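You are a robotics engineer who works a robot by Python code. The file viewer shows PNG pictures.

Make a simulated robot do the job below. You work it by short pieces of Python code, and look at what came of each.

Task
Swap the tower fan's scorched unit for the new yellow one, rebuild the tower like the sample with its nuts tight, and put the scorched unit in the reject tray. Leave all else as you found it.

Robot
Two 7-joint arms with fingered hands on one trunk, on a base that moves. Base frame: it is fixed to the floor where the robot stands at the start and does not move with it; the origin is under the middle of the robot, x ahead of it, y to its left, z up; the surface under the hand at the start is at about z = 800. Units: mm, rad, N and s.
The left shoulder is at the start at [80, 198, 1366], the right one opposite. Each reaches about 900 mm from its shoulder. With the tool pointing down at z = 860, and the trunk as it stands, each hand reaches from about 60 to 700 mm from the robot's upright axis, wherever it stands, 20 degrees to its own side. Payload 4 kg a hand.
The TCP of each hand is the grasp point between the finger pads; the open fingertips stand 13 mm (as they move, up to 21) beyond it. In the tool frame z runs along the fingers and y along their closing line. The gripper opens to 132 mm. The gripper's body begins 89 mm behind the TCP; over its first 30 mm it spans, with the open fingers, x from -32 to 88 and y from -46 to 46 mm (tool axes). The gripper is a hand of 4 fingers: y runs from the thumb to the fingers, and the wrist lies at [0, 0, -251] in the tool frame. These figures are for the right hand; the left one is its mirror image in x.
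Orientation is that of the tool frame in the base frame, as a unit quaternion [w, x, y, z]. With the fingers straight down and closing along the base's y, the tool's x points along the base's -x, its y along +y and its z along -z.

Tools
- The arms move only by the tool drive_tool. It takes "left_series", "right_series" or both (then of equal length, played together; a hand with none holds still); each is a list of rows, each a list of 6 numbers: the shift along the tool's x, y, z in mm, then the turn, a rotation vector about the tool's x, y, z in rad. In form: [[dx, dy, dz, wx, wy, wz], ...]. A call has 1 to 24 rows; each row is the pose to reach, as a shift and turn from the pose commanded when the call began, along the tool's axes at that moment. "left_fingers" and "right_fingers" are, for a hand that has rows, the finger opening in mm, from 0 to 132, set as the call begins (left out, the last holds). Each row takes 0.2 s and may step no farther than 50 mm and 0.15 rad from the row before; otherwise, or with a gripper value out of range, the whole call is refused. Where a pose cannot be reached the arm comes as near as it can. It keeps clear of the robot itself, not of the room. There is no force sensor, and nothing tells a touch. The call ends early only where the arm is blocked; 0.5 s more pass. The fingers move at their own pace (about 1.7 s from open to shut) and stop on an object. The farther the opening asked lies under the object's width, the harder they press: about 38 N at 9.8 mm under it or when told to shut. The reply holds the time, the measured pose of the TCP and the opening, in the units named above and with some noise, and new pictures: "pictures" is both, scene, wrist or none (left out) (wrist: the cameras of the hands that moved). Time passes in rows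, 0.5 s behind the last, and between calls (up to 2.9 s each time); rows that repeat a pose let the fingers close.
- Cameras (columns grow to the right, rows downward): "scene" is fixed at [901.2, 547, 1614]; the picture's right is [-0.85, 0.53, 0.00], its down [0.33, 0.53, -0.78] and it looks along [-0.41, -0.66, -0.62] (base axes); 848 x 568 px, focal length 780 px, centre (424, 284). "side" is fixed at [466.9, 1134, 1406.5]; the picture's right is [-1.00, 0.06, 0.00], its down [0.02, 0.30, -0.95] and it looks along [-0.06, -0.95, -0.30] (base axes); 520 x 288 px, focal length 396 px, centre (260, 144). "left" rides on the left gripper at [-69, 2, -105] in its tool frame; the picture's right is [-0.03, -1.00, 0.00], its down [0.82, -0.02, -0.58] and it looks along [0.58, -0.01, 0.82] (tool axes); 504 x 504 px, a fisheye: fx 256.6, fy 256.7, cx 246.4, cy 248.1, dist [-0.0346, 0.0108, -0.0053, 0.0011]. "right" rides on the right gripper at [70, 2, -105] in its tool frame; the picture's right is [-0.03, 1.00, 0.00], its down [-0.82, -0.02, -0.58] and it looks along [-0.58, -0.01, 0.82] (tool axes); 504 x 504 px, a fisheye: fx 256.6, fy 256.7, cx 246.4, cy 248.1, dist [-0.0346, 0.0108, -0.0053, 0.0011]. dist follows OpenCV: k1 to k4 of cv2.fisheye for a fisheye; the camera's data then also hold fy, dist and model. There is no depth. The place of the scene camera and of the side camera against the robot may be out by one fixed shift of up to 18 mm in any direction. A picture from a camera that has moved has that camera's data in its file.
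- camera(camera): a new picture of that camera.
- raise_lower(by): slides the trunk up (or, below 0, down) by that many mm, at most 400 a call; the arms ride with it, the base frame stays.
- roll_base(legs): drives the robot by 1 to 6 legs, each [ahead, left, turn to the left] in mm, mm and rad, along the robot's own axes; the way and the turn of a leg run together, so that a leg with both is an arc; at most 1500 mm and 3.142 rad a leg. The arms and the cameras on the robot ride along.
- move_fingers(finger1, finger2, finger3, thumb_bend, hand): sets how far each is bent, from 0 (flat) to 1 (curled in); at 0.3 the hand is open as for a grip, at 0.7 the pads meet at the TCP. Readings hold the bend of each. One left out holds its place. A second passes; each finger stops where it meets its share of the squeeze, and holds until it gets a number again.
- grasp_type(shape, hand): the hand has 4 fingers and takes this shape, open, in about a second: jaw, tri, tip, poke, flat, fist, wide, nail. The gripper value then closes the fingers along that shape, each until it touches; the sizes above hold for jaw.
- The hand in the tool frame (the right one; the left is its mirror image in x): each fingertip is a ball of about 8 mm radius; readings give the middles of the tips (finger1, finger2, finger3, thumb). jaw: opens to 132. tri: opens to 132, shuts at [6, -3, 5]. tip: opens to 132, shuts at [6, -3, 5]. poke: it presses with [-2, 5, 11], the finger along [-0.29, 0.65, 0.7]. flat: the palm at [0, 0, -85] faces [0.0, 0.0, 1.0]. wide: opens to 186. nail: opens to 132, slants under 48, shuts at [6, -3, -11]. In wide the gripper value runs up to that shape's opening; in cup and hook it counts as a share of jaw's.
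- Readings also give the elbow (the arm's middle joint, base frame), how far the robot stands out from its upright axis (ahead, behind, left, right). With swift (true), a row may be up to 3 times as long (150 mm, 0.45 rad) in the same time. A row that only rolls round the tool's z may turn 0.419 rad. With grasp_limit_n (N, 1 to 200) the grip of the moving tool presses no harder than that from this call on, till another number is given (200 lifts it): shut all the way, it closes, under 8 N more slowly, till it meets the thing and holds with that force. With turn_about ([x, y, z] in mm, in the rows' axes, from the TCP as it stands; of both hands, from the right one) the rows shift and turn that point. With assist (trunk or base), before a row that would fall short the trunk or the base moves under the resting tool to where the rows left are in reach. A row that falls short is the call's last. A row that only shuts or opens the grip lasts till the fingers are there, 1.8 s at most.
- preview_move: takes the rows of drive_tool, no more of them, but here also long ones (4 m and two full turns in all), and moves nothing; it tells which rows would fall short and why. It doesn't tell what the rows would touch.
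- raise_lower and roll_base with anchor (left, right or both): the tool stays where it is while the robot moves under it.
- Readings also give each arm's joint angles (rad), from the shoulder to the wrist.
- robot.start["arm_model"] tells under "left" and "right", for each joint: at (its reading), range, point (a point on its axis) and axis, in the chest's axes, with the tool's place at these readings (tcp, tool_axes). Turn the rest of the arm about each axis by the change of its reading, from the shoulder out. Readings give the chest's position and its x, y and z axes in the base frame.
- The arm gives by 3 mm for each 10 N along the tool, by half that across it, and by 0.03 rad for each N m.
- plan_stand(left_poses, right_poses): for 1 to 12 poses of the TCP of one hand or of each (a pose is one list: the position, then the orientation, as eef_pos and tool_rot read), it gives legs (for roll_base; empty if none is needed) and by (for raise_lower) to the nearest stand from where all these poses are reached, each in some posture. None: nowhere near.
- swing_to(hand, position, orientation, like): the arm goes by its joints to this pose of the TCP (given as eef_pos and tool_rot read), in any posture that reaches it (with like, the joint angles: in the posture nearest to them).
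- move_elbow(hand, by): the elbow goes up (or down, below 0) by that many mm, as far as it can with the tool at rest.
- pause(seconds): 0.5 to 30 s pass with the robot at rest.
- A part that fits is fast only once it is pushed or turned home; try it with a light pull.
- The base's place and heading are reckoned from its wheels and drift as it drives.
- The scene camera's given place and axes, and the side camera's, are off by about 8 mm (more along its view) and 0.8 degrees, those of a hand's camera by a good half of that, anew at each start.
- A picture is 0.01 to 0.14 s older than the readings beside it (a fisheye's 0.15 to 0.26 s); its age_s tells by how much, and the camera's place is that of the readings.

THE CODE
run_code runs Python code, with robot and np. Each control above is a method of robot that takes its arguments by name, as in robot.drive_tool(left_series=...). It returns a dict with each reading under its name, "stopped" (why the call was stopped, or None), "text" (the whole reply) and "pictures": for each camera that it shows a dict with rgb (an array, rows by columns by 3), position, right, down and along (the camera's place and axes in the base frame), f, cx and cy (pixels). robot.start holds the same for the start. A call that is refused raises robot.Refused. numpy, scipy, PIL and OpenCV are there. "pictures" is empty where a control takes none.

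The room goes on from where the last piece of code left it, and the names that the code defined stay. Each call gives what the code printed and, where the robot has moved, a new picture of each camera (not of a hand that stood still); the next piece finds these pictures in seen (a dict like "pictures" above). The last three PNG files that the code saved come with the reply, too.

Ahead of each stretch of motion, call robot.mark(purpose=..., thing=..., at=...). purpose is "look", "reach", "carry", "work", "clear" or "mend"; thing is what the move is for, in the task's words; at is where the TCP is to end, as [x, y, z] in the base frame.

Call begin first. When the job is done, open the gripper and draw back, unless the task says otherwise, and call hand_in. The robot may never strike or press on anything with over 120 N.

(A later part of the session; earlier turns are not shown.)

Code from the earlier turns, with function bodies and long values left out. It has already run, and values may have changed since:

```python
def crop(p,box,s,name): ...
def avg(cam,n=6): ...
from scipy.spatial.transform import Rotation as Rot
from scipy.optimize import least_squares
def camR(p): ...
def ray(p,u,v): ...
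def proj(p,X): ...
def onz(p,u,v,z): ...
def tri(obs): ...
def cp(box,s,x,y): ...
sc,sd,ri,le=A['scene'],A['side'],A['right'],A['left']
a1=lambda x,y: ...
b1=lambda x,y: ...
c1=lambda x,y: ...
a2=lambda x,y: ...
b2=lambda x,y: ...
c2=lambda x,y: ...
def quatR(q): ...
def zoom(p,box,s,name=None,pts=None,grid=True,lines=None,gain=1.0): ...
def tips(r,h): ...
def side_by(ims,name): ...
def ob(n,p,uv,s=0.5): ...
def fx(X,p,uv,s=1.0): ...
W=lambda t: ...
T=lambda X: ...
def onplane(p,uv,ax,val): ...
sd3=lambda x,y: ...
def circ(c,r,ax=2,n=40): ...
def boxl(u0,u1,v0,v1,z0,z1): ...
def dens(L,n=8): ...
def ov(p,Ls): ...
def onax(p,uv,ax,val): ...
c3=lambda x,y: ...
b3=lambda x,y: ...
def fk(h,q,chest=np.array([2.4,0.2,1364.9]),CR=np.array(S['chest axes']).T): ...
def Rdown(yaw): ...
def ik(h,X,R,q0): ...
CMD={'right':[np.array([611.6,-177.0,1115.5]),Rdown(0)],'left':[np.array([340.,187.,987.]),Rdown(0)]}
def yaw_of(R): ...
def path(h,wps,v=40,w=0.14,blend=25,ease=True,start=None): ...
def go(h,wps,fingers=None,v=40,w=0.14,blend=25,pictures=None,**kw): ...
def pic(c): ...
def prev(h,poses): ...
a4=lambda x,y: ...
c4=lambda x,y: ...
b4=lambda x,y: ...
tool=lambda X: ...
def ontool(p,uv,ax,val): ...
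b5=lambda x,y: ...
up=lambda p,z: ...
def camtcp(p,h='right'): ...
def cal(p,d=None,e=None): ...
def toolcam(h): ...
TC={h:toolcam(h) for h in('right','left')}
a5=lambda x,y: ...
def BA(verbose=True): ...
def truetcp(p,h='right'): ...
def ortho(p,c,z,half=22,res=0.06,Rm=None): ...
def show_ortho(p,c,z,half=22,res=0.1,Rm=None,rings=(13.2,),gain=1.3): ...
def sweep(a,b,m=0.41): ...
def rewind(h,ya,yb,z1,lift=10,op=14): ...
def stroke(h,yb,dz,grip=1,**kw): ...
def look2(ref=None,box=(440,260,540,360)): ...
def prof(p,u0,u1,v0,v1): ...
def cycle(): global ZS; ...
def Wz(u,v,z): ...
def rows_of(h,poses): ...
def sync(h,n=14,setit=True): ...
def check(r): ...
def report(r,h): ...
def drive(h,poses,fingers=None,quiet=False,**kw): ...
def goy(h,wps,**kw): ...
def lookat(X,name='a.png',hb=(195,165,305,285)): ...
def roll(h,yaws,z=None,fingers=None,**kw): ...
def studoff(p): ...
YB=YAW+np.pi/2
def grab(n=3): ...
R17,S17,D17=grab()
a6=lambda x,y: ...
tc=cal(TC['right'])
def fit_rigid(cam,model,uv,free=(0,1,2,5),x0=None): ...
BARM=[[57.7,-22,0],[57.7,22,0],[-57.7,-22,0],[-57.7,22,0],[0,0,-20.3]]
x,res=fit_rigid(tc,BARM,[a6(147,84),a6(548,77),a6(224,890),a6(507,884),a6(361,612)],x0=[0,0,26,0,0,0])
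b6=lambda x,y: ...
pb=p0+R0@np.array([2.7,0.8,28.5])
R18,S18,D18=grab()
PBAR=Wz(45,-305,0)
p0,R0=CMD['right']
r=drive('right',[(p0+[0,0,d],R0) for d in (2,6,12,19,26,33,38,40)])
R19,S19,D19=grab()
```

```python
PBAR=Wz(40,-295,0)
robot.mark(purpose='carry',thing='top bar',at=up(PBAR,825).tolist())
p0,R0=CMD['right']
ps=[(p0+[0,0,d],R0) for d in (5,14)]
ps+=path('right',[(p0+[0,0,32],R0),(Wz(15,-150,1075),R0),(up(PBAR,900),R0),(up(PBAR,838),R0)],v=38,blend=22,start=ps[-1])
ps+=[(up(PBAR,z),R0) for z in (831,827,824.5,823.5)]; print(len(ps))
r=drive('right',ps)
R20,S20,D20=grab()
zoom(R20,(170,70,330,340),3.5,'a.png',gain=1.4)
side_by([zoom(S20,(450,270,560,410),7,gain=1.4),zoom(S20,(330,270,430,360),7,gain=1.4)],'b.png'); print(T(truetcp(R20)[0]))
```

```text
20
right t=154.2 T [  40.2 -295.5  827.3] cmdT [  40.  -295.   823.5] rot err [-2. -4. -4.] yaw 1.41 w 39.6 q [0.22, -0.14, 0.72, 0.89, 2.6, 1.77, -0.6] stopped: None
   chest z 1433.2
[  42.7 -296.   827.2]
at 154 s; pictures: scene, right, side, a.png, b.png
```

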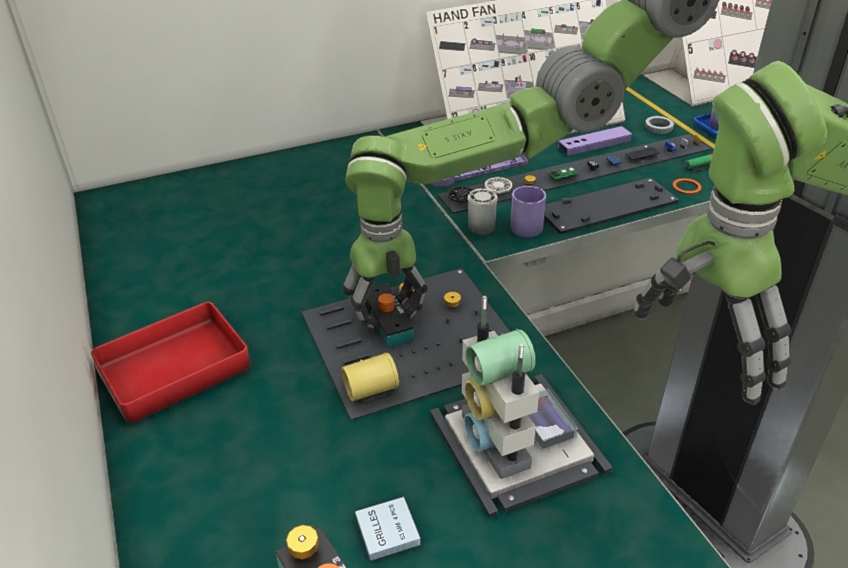

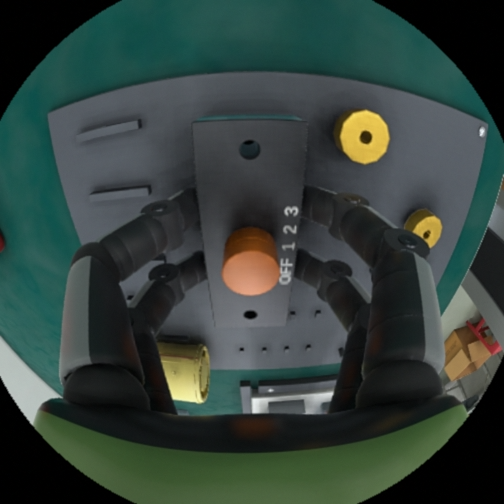

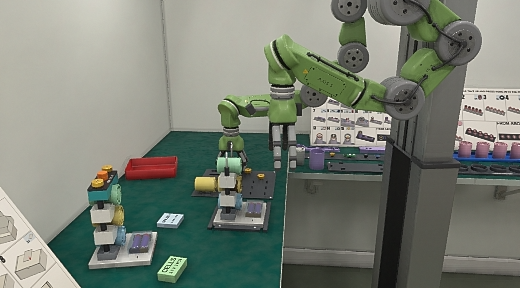

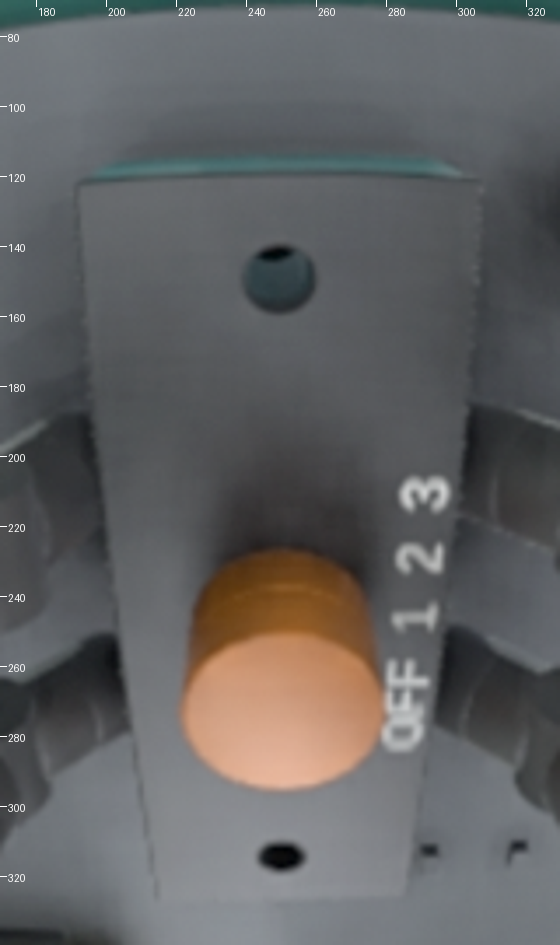

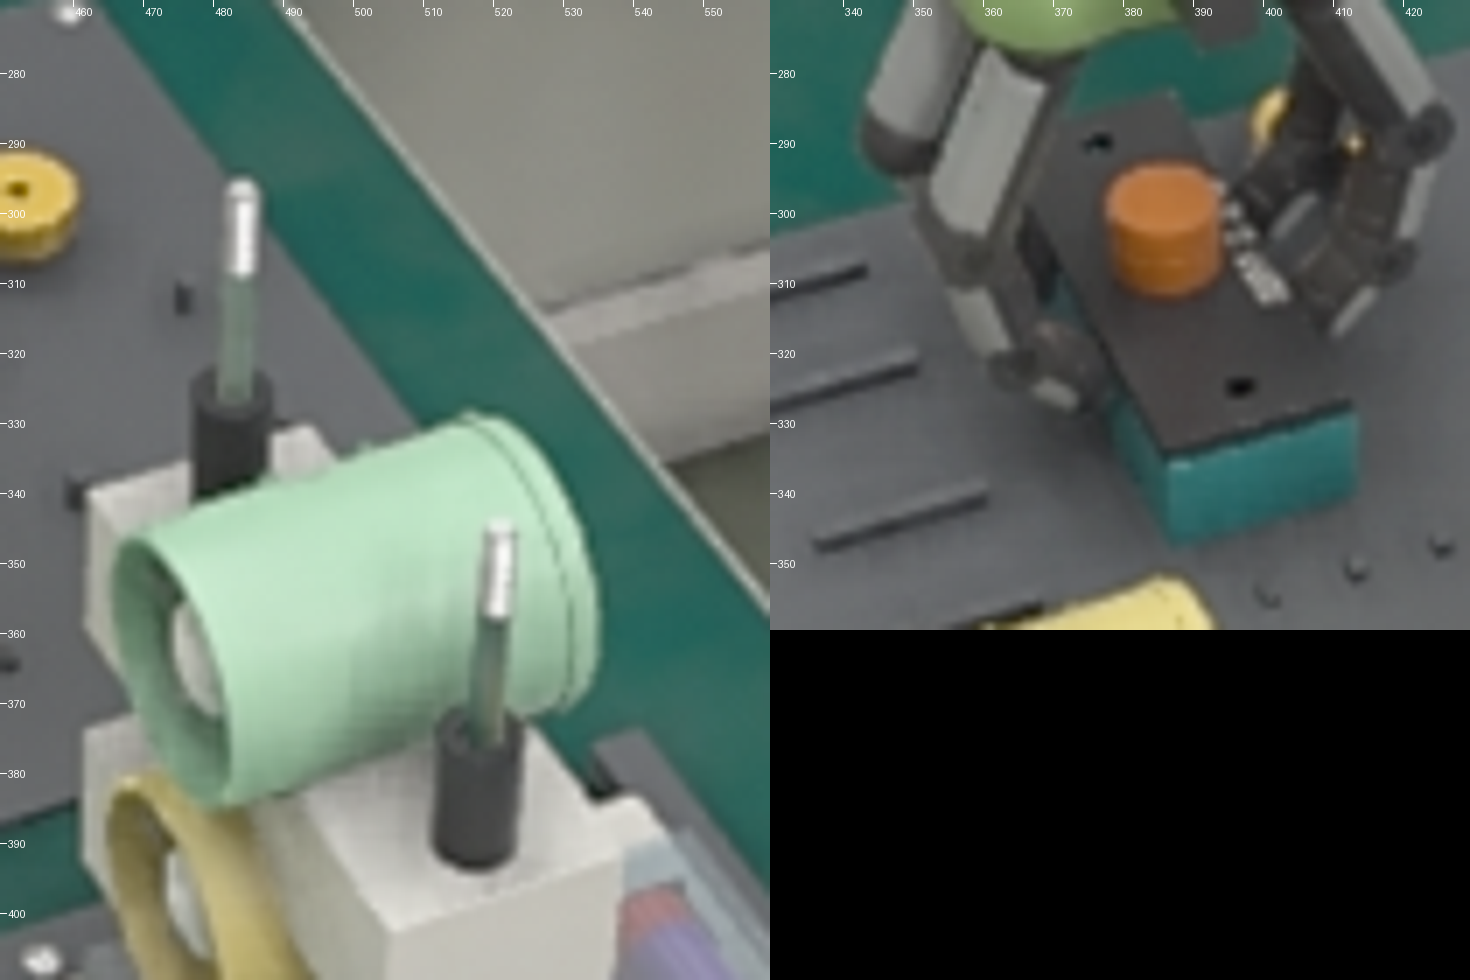

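```python
GBM=[CMD['right'][0].copy(),CMD['right'][1].copy()]
def unit(u0,u1,v,z,r=26.3,rc=27.3,lc=5):
    return [circ([u1,v,z],r,0),circ([u0+lc,v,z],rc,0),circ([u0,v,z],rc,0)]
def sleeve(u,v,z0,z1,r=6.8): return [circ([u,v,z0],r),circ([u,v,z1],r)]
V0=-1.5
M=unit(-36,33,V0,968)+sleeve(0.5,V0+45.7,954,981)+sleeve(0.5,V0-45.7,954,981)+[circ([0,V0+s*45.7,1027.3],2) for s in(-1,1)]+boxl(-22,22,V0-57.7,V0+57.7,922,954)+[circ([33,V0,908.5],26.3,0)]
NU=unit(80,149,-165,829.5)
side_by([zoom(S20,(455,285,550,430),6.5,gain=1.2,lines=ov(cal(S20),M)),zoom(D20,(190,135,250,215),12,gain=1.2,lines=ov(cal(D20),M[:9]+NU))],'a.png')
side_by([zoom(S20,(330,335,410,415),8,lines=ov(cal(S20),NU)),zoom(R19,(105,0,195,75),8,lines=ov(cal(R19),NU))],'b.png')
```

```text
at 154 s; pictures: a.png, b.png
```

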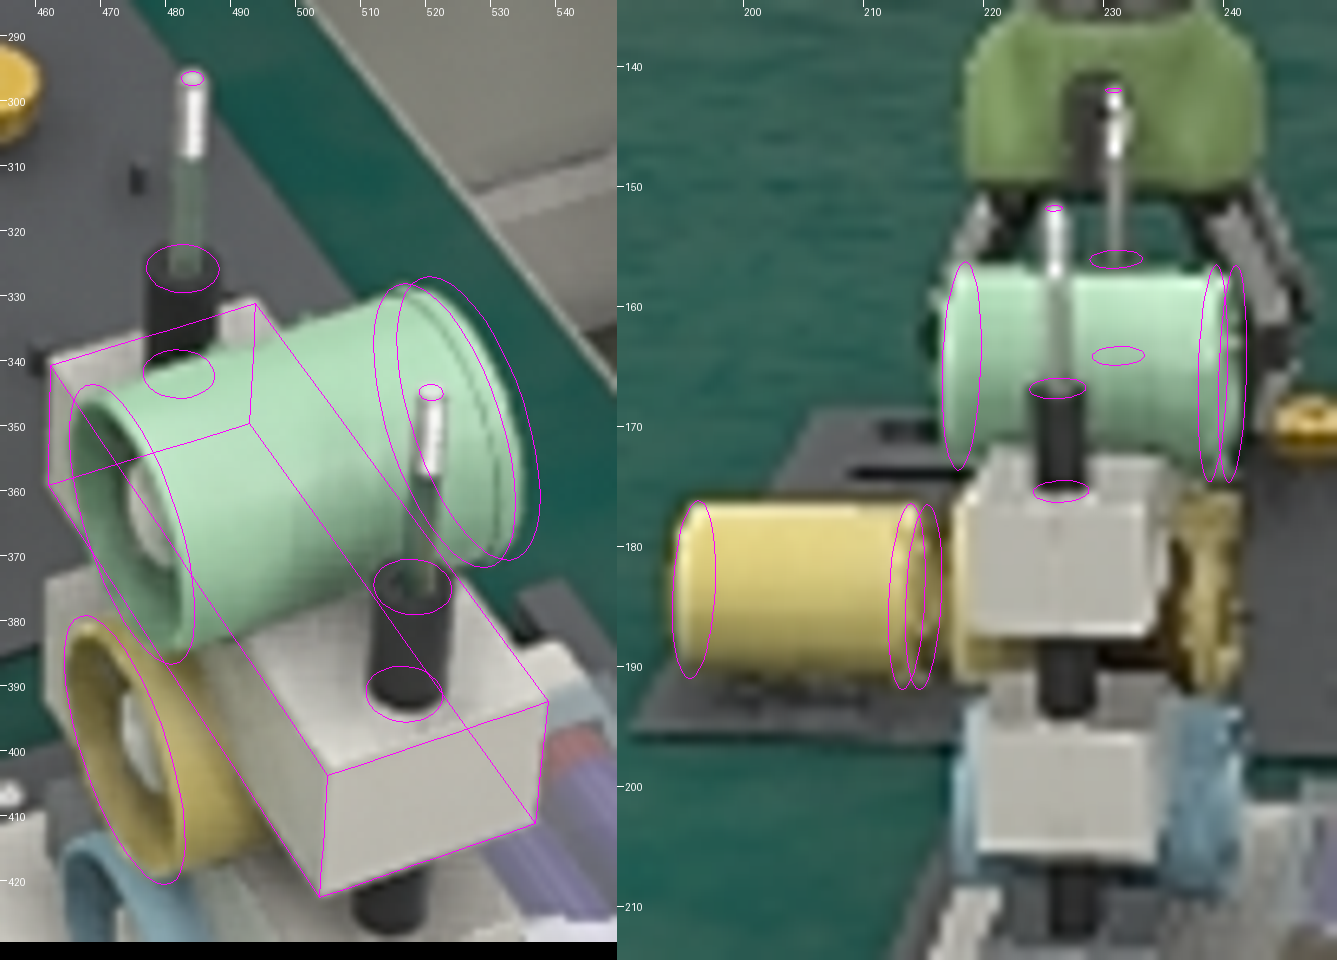

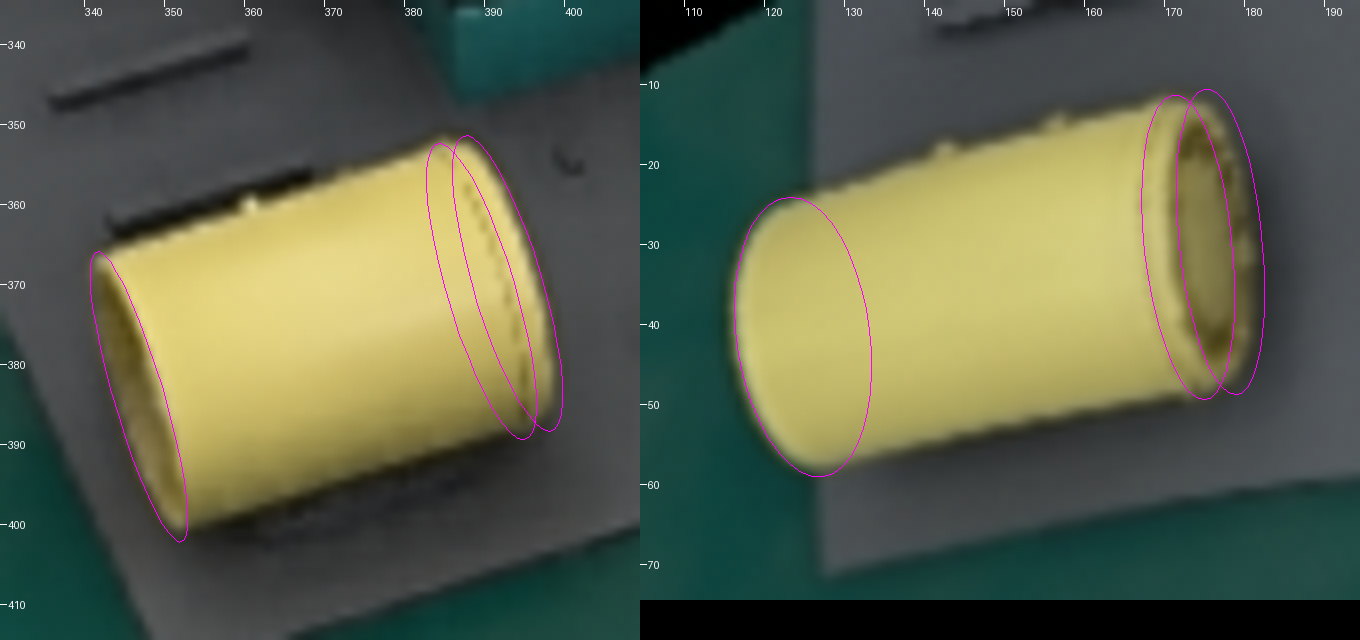

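```python
p0,R0=CMD['right']
robot.mark(purpose='clear',thing='top bar',at=up(p0,880).tolist())
r=drive('right',[(up(p0,z),R0) for z in (824.5,828,840,865)],fingers=58)
robot.mark(purpose='reach',thing='green unit',at=Wz(-0.7,V0,982).tolist())
r=goy('right',[(Wz(25,-215,1000),YB),(Wz(0,-80,1050),YB),(Wz(-0.7,V0-1,1045),YB),(Wz(-0.7,V0-1,1012),YB)],fingers=88,v=42,blend=25); print(r['right_fingertips'])
R21,S21,D21=grab()
def toolov(p,Ls,pose): return [proj(p,pose[0]+dens(L)@pose[1].T) for L in Ls]
BX=boxl(-50,-32,-11,11,-130,-100)
pose=(np.array(r['right_eef_pos']),CMD['right'][1])
M=unit(-34.5,33,V0,967.5,25,26.3,4)+sleeve(0.5,V0+45.7,954,981,6.3)+sleeve(0.5,V0-45.7,954,981,6.3)+[circ([0,V0+s*45.7,1027.3],2) for s in(-1,1)]+boxl(-22,22,V0-57.7,V0+57.7,922,954)
zoom(R21,(160,80,340,330),4,'a.png',lines=ov(cal(R21),M),gain=1.2)
side_by([zoom(S21,(450,220,570,400),5.5,lines=toolov(cal(S21),BX,pose),gain=1.4),zoom(D21,(200,95,260,180),11.6,lines=toolov(cal(D21),BX,pose),gain=1.4)],'b.png'); print(T(truetcp(R21)[0]))
```

```text
right t=155.5 T [  39.4 -294.1  864.7] cmdT [  40. -295.  865.] rot err [ 0.  0. -1.] yaw 1.41 w 57.7 q [0.21, -0.21, 0.83, 0.95, 2.53, 1.91, -0.66] stopped: None
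   chest z 1433.3
right t=158.4 T [  -1.8   -3.2 1011.4] cmdT [  -0.7   -2.5 1012. ] rot err [ 0.  0. -4.] yaw 1.41 w 85.0 q [-0.49, -0.08, 1.05, 0.93, 2.21, 2.44, -0.28] stopped: None
   chest z 1432.5
[[17.8, 51.8, 5.6], [-18.7, 51.0, 5.2], [-18.0, -51.1, 4.5], [17.6, -51.8, 5.2]]
[   0.7   -4.1 1009.7]
at 158 s; pictures: scene, right, side, a.png, b.png
```

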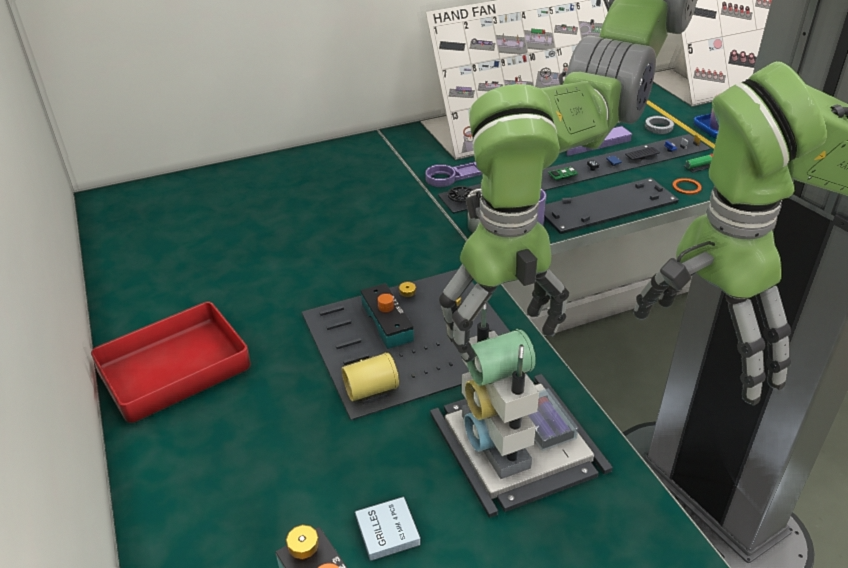

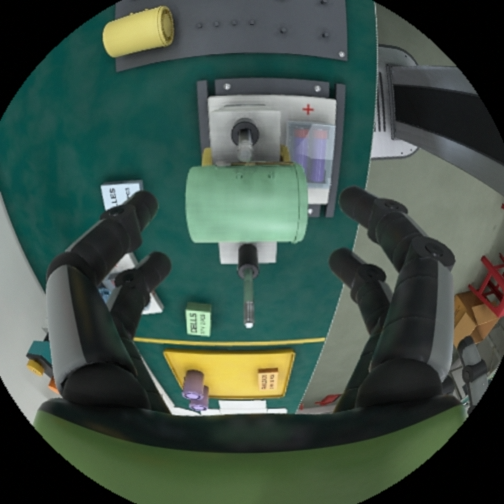

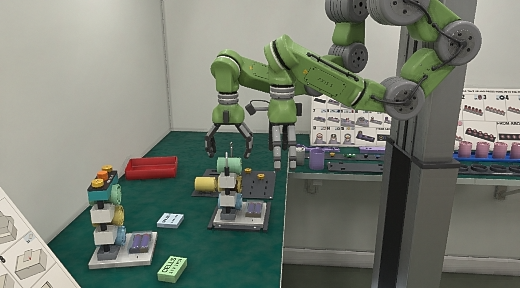

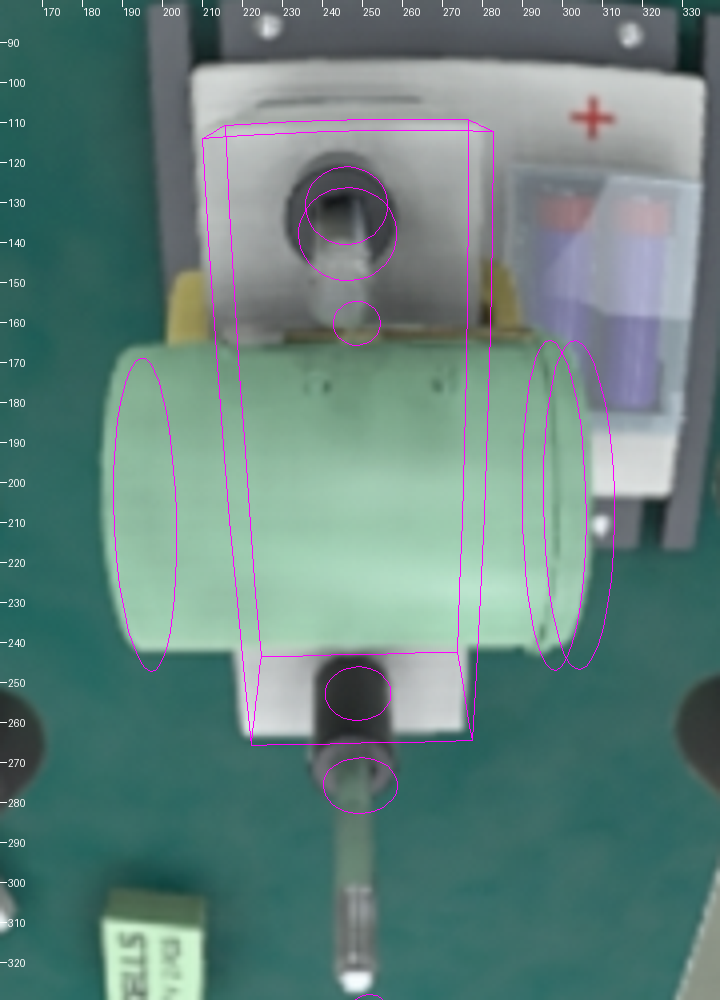

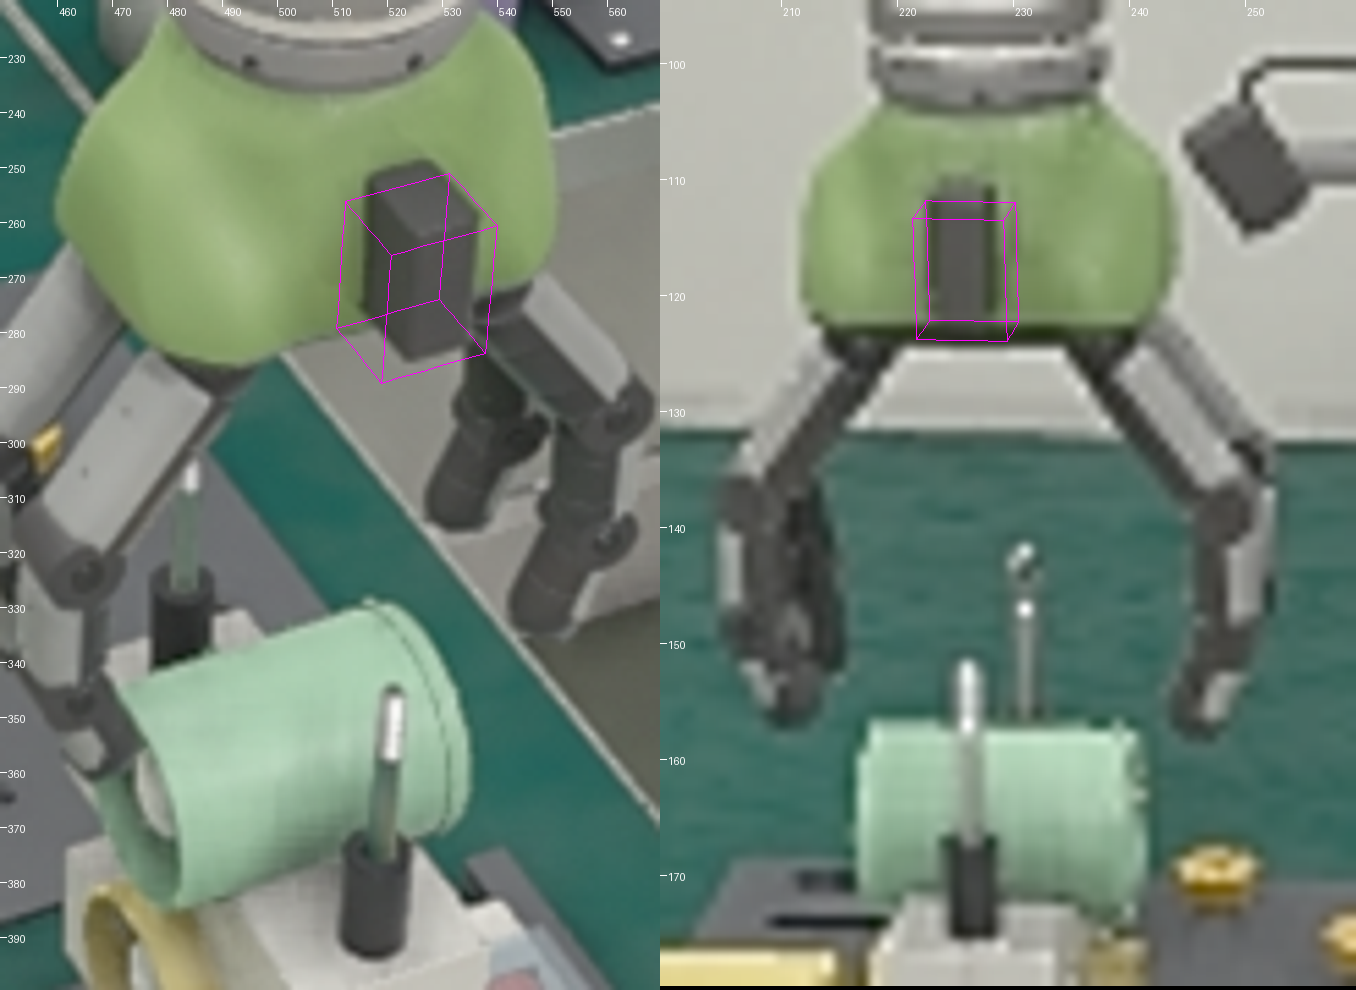

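```python
def campose(p,h,pos,R):
    """the hand picture p with the tool taken to be at (pos,R)"""
    t=cal(TC[h]); q=dict(p); q['position']=pos+R@t['position']; Rc=R@camR(t); q['right'],q['down'],q['along']=Rc.T; return q
a7=lambda x,y:cp((160,80),4,x,y)
print(onz(tc,*a7(339,302),-15.8),onz(tc,*a7(355,979),-15.8))
Q=campose(R21,'right',Wz(-1.0,-2.5,1011.5),CMD['right'][1])
print(T(onz(Q,*a7(339,302),1027.3)),T(onz(Q,*a7(355,979),1027.3)))
M=unit(-33.5,33.5,V0-0.5,967.5,25,26,4)+sleeve(0,V0+45.2,954,981,6.5)+sleeve(0,V0-46.2,954,981,6.5)+[circ([0,V0-.5+s*45.7,1027.3],2) for s in(-1,1)]+boxl(-22,22,V0-58.2,V0+57.2,922,954)
zoom(R21,(160,80,340,330),4,'a.png',lines=ov(Q,M),gain=1.2)
zoom(R21,(215,100,285,180),12,'b.png',gain=1.4)
```

```text
[ 44.7  -1.  -15.8] [-45.   -0.9 -15.8]
[   0.   -47.2 1027.3] [  -0.1   42.5 1027.3]
at 158 s; pictures: a.png, b.png
```

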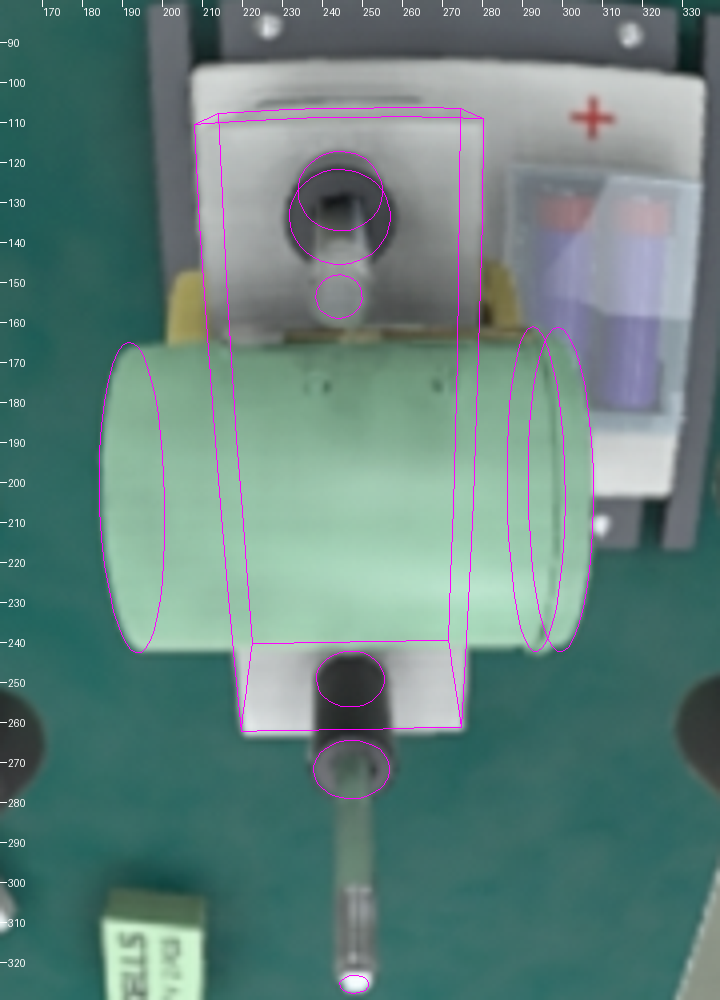

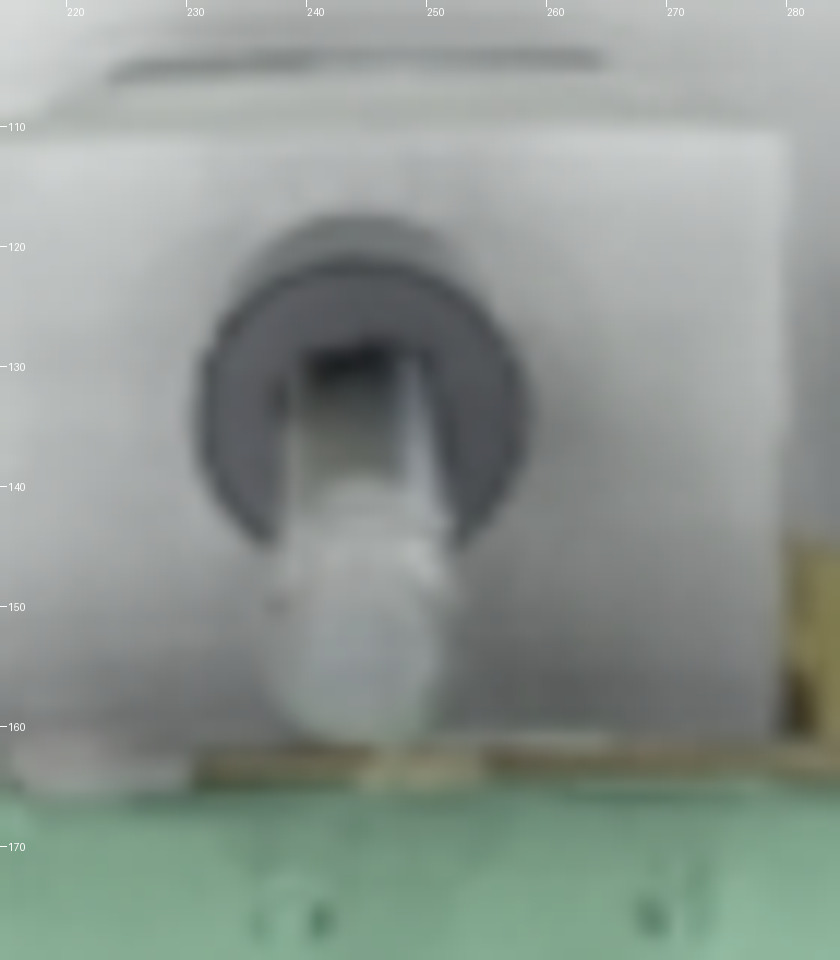

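```python
p0,R0=CMD['right']; pg=up(p0+R0@np.array([-0.3,-0.9,0]),983.0)
r=go('right',[(pg,R0)],v=12)
r=drive('right',[(pg,R0)]*2,fingers=0,grasp_limit_n=14); print(r['right_fingertips'])
GG=[pg.copy(),R0.copy()]
R22,S22,D22=grab()
PG=Wz(115,-250,0)
robot.mark(purpose='carry',thing='green unit',at=up(PG,845).tolist())
r=drive('right',[(pg+[0,0,d],R0) for d in (2,7,15,22,25)]); print(r['right_fingertips'])
R23,S23,D23=grab()
side_by([zoom(R22,(150,130,350,310),3.5,gain=1.2),zoom(R23,(150,130,350,310),3.5,gain=1.2)],'a.png')
side_by([zoom(S22,(440,290,560,400),6,gain=1.4),zoom(S23,(440,290,560,400),6,gain=1.4)],'b.png')
```

```text
right t=159.7 T [  0.   -1.2 982.3] cmdT [  0.2  -2.2 983. ] rot err [ 2.  1. -3.] yaw 1.41 w 85.0 q [-0.49, -0.06, 0.95, 0.95, 2.28, 2.33, -0.21] stopped: None
   chest z 1432.4
right t=161.6 T [  0.2  -1.5 982.2] cmdT [  0.2  -2.2 983. ] rot err [ 2.  1. -3.] yaw 1.41 w 62.6 q [-0.49, -0.06, 0.95, 0.95, 2.28, 2.33, -0.21] stopped: None
   chest z 1432.4
[[17.5, 38.5, 4.3], [-18.1, 37.8, 4.8], [-17.7, -39.6, 4.8], [18.2, -40.1, 5.3]]
right t=163.0 T [  -0.2   -1.6 1007.3] cmdT [   0.2   -2.2 1008. ] rot err [ 1. -2. -3.] yaw 1.41 w 62.6 q [-0.49, -0.07, 1.03, 0.93, 2.22, 2.42, -0.27] stopped: None
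   chest z 1432.4
[[17.5, 38.5, 4.3], [-18.1, 37.8, 4.8], [-17.7, -39.6, 4.8], [18.2, -40.1, 5.3]]
at 163 s; pictures: scene, right, side, a.png, b.png
```

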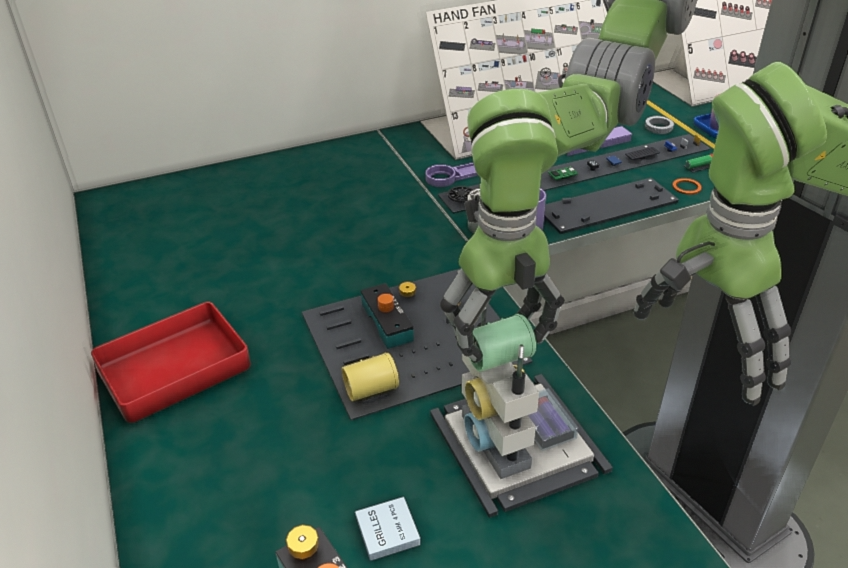

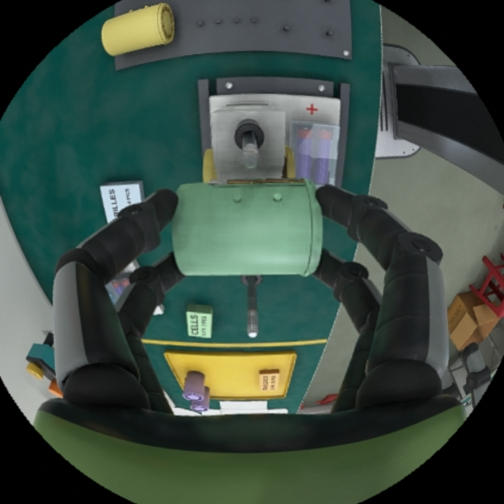

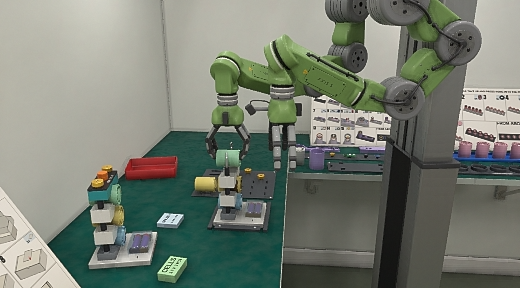

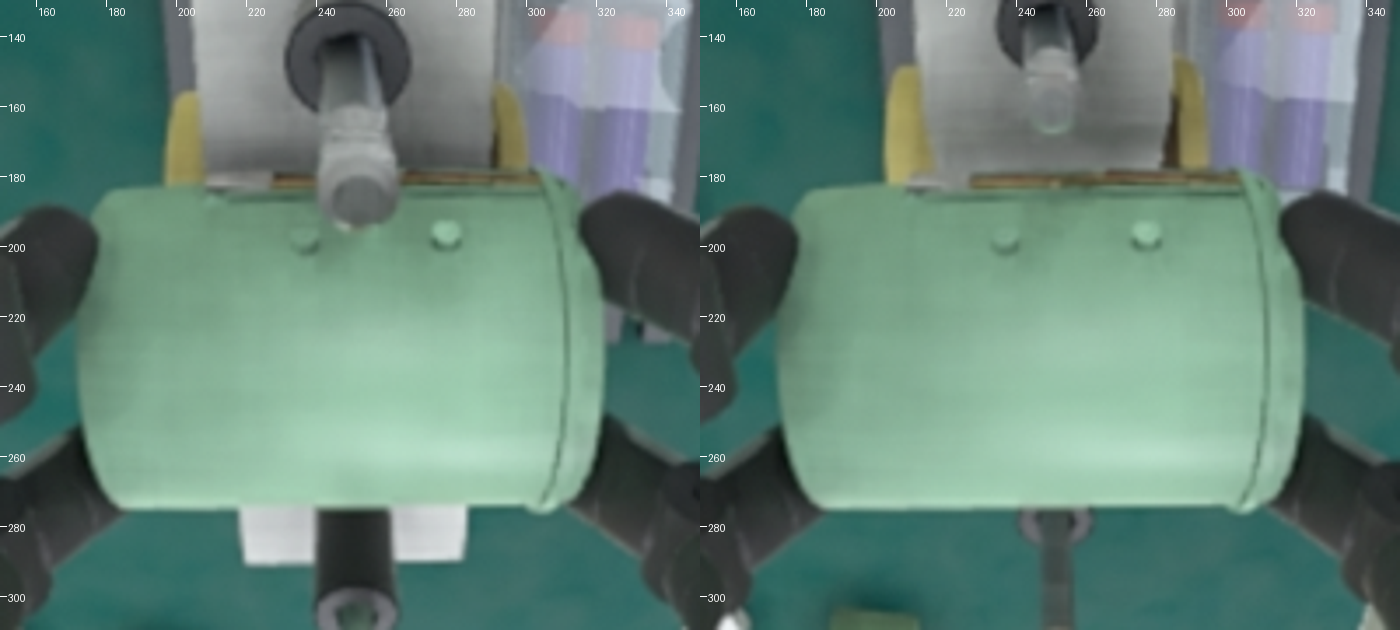

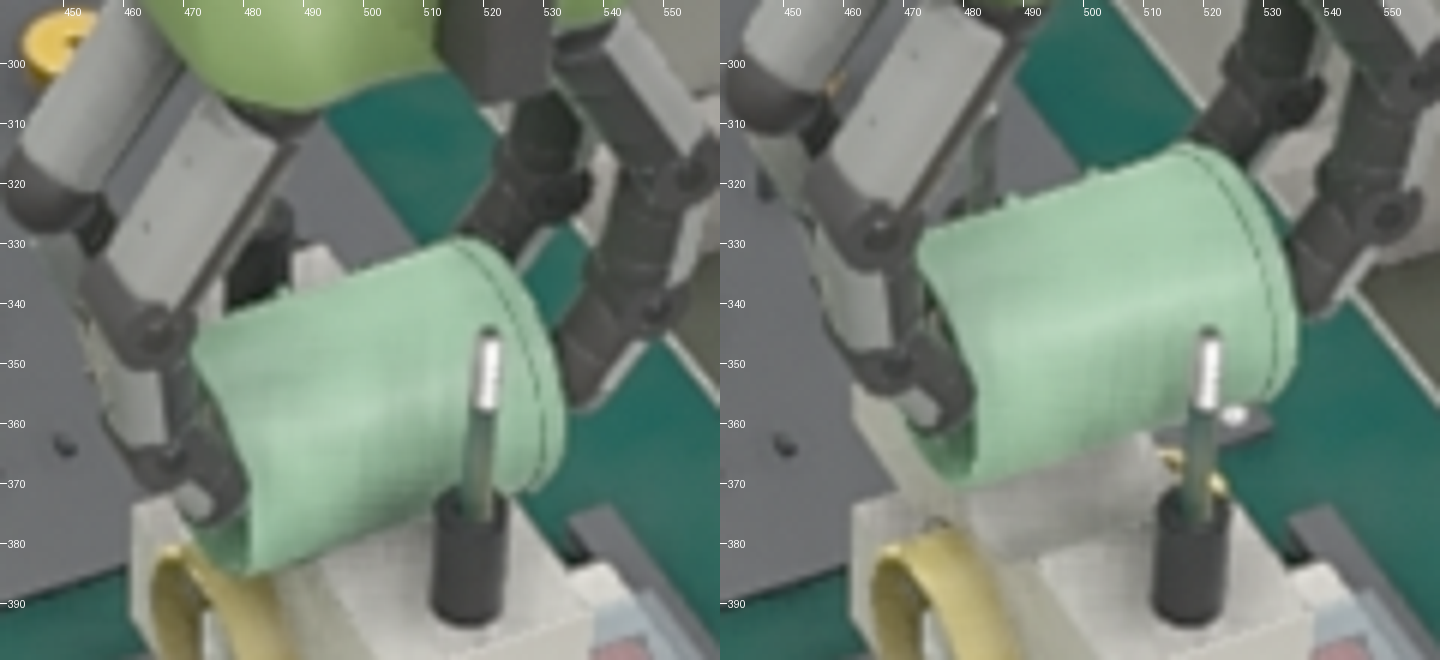

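```python
SCc=cal(sc)
rl=[[T(onz(SCc,*a2(*q),804)) for q in pr_] for pr_ in [((150,297),(270,268)),((185,370),(305,338)),((232,465),(357,430)),((268,543),(396,510))]]
print(np.array(rl)[:,:,:2].reshape(4,4))
vc=np.mean(np.array(rl)[2:,:,1]); uc=np.mean(np.array(rl)[2:,:,0]); print(uc,vc)
PG=Wz(115,vc,0); p0,R0=CMD['right']
ps=path('right',[(Wz(90,-4,1030),R0),(Wz(115,-150,975),R0),(up(PG,900),R0),(up(PG,856),R0)],v=36,blend=22)
r=drive('right',ps)
R24,S24,D24=grab()
M=unit(81.5,148.5,vc,829.5,25,26,4)
side_by([zoom(S24,(305,290,415,410),7,gain=1.4,lines=ov(cal(S24),M)),zoom(R24,(150,100,350,340),3.5,gain=1.4)],'a.png')
```

```text
[[ 134.3 -354.7   94.6 -352.7]
 [ 134.4 -316.6   95.1 -315.7]
 [ 134.1 -269.2   94.1 -268.6]
 [ 134.5 -232.6   94.9 -230.5]]
114.39476534872418 -250.22546578892576
right t=166.2 T [ 114.5 -250.7  854.5] cmdT [ 115.  -250.2  856. ] rot err [ 3.  3. -3.] yaw 1.41 w 62.5 q [0.11, 0.18, 0.55, 0.76, 2.58, 1.8, -0.52] stopped: None
   chest z 1432.5
at 166 s; pictures: scene, right, side, a.png
```

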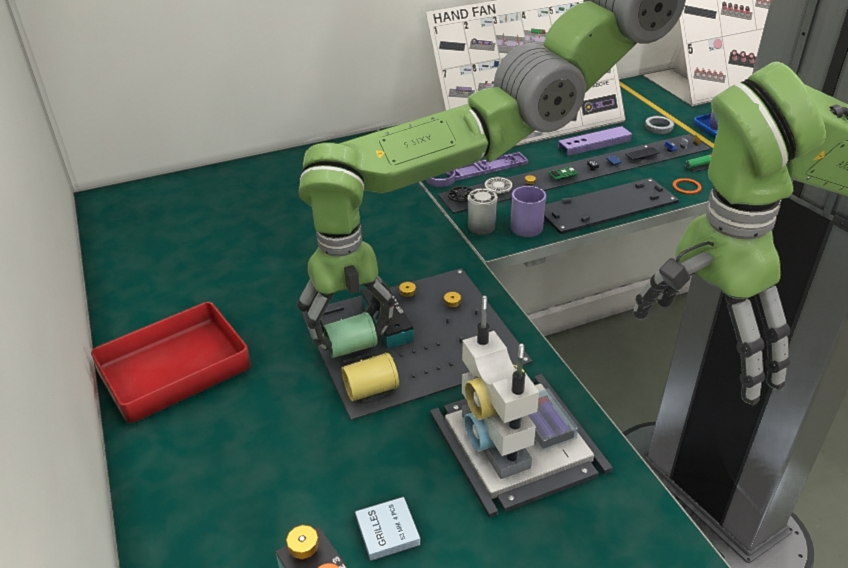

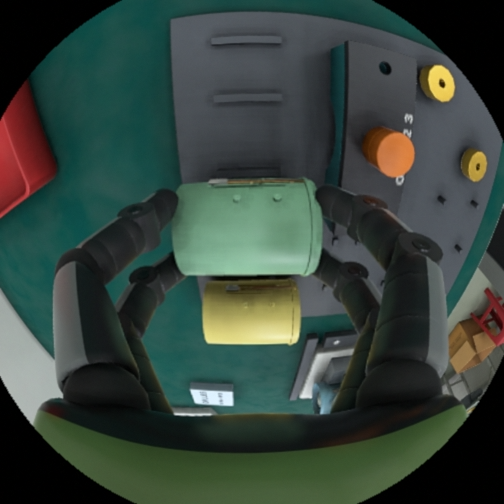

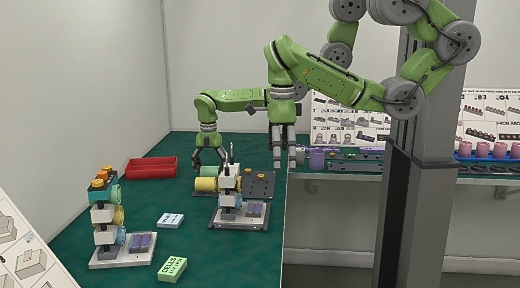

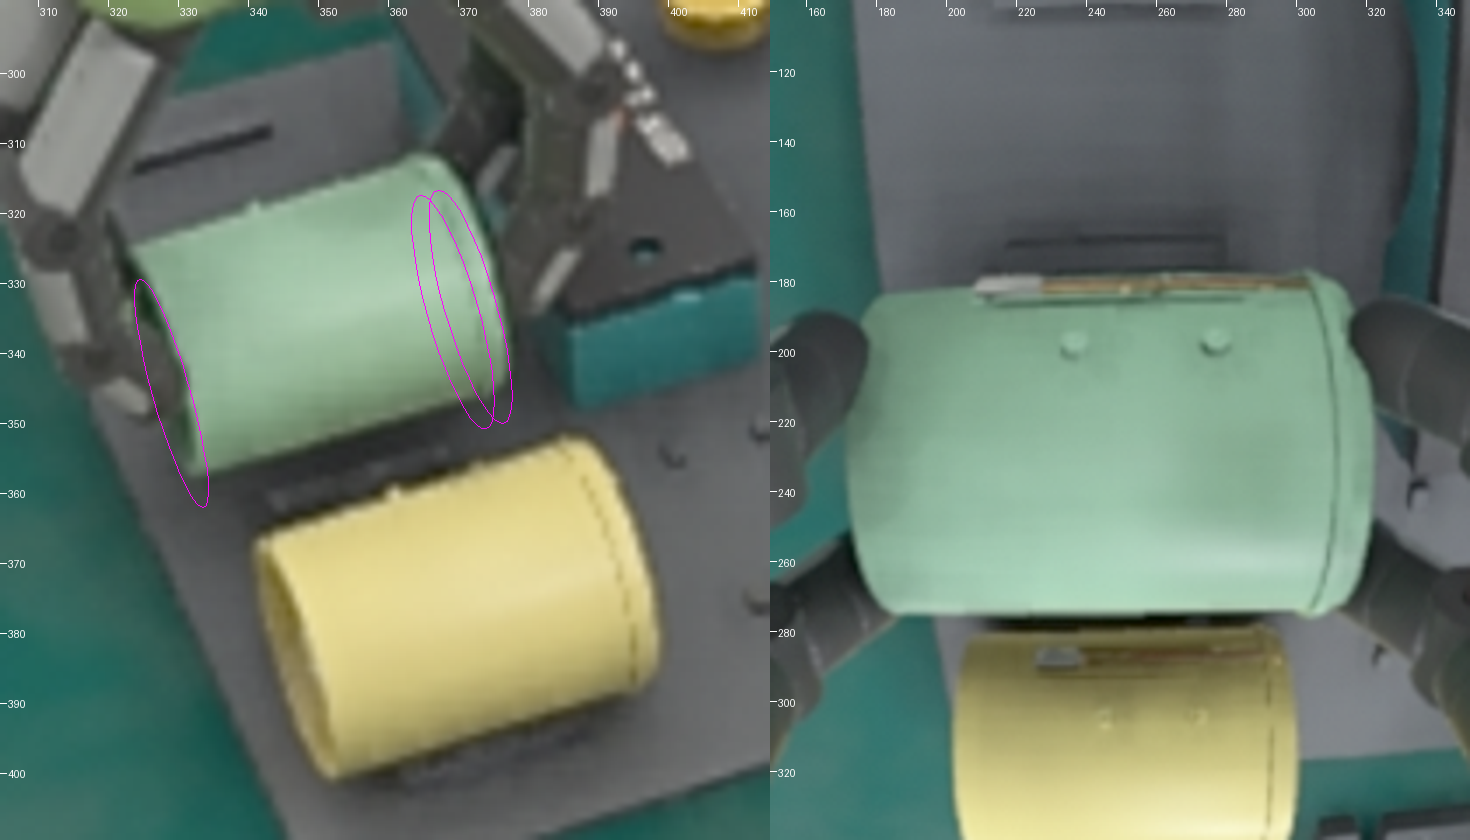

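```python
p0,R0=CMD['right']
r=drive('right',[(up(p0,z),R0) for z in (851,847,844.8,844)])
GGM=[CMD['right'][0].copy(),R0.copy()]
robot.mark(purpose='clear',thing='green unit',at=up(p0,900).tolist())
r=drive('right',[(up(p0,z),R0) for z in (844.3,846,856,876,895)],fingers=77)
R25,S25,D25=grab()
VR,VL=-47.2,43.2
robot.mark(purpose='reach',thing='right sleeve',at=Wz(0,VR+18,979).tolist())
r=goy('right',[(Wz(70,-170,1020),YB),(Wz(10,-60,1062),YB),(Wz(0,VR+18,1055),YB),(Wz(0,VR+18,1005),YB)],fingers=28,v=40,blend=16); print(r['right_fingertips'])
R26,S26,D26=grab()
zoom(R26,(190,130,310,270),6,'a.png',gain=1.4)
side_by([zoom(S25,(305,290,415,410),5,gain=1.4,lines=ov(cal(S25),M)),zoom(S26,(440,270,550,420),6,gain=1.4)],'b.png')
```

```text
right t=167.4 T [ 114.4 -250.7  846.1] cmdT [ 115.  -250.2  844. ] rot err [ 2.  1. -3.] yaw 1.41 w 62.7 q [0.11, 0.21, 0.52, 0.74, 2.6, 1.76, -0.49] stopped: None
   chest z 1432.6
right t=169.7 T [ 116.1 -250.3  894.9] cmdT [ 115.  -250.2  895. ] rot err [ 3. -3. -1.] yaw 1.41 w 76.5 q [0.11, 0.12, 0.66, 0.82, 2.51, 1.95, -0.58] stopped: None
   chest z 1432.5
right t=172.3 T [   0.7  -29.  1004.2] cmdT [  -0.   -29.2 1005. ] rot err [ 0.  0. -1.] yaw 1.41 w 28.6 q [-0.44, -0.12, 1.01, 1.02, 2.18, 2.46, -0.35] stopped: None
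   chest z 1432.6
[[17.8, 22.6, 5.2], [-17.5, 22.2, 3.9], [-18.0, -21.4, 4.8], [18.3, -22.4, 5.1]]
at 172 s; pictures: scene, right, side, a.png, b.png
```

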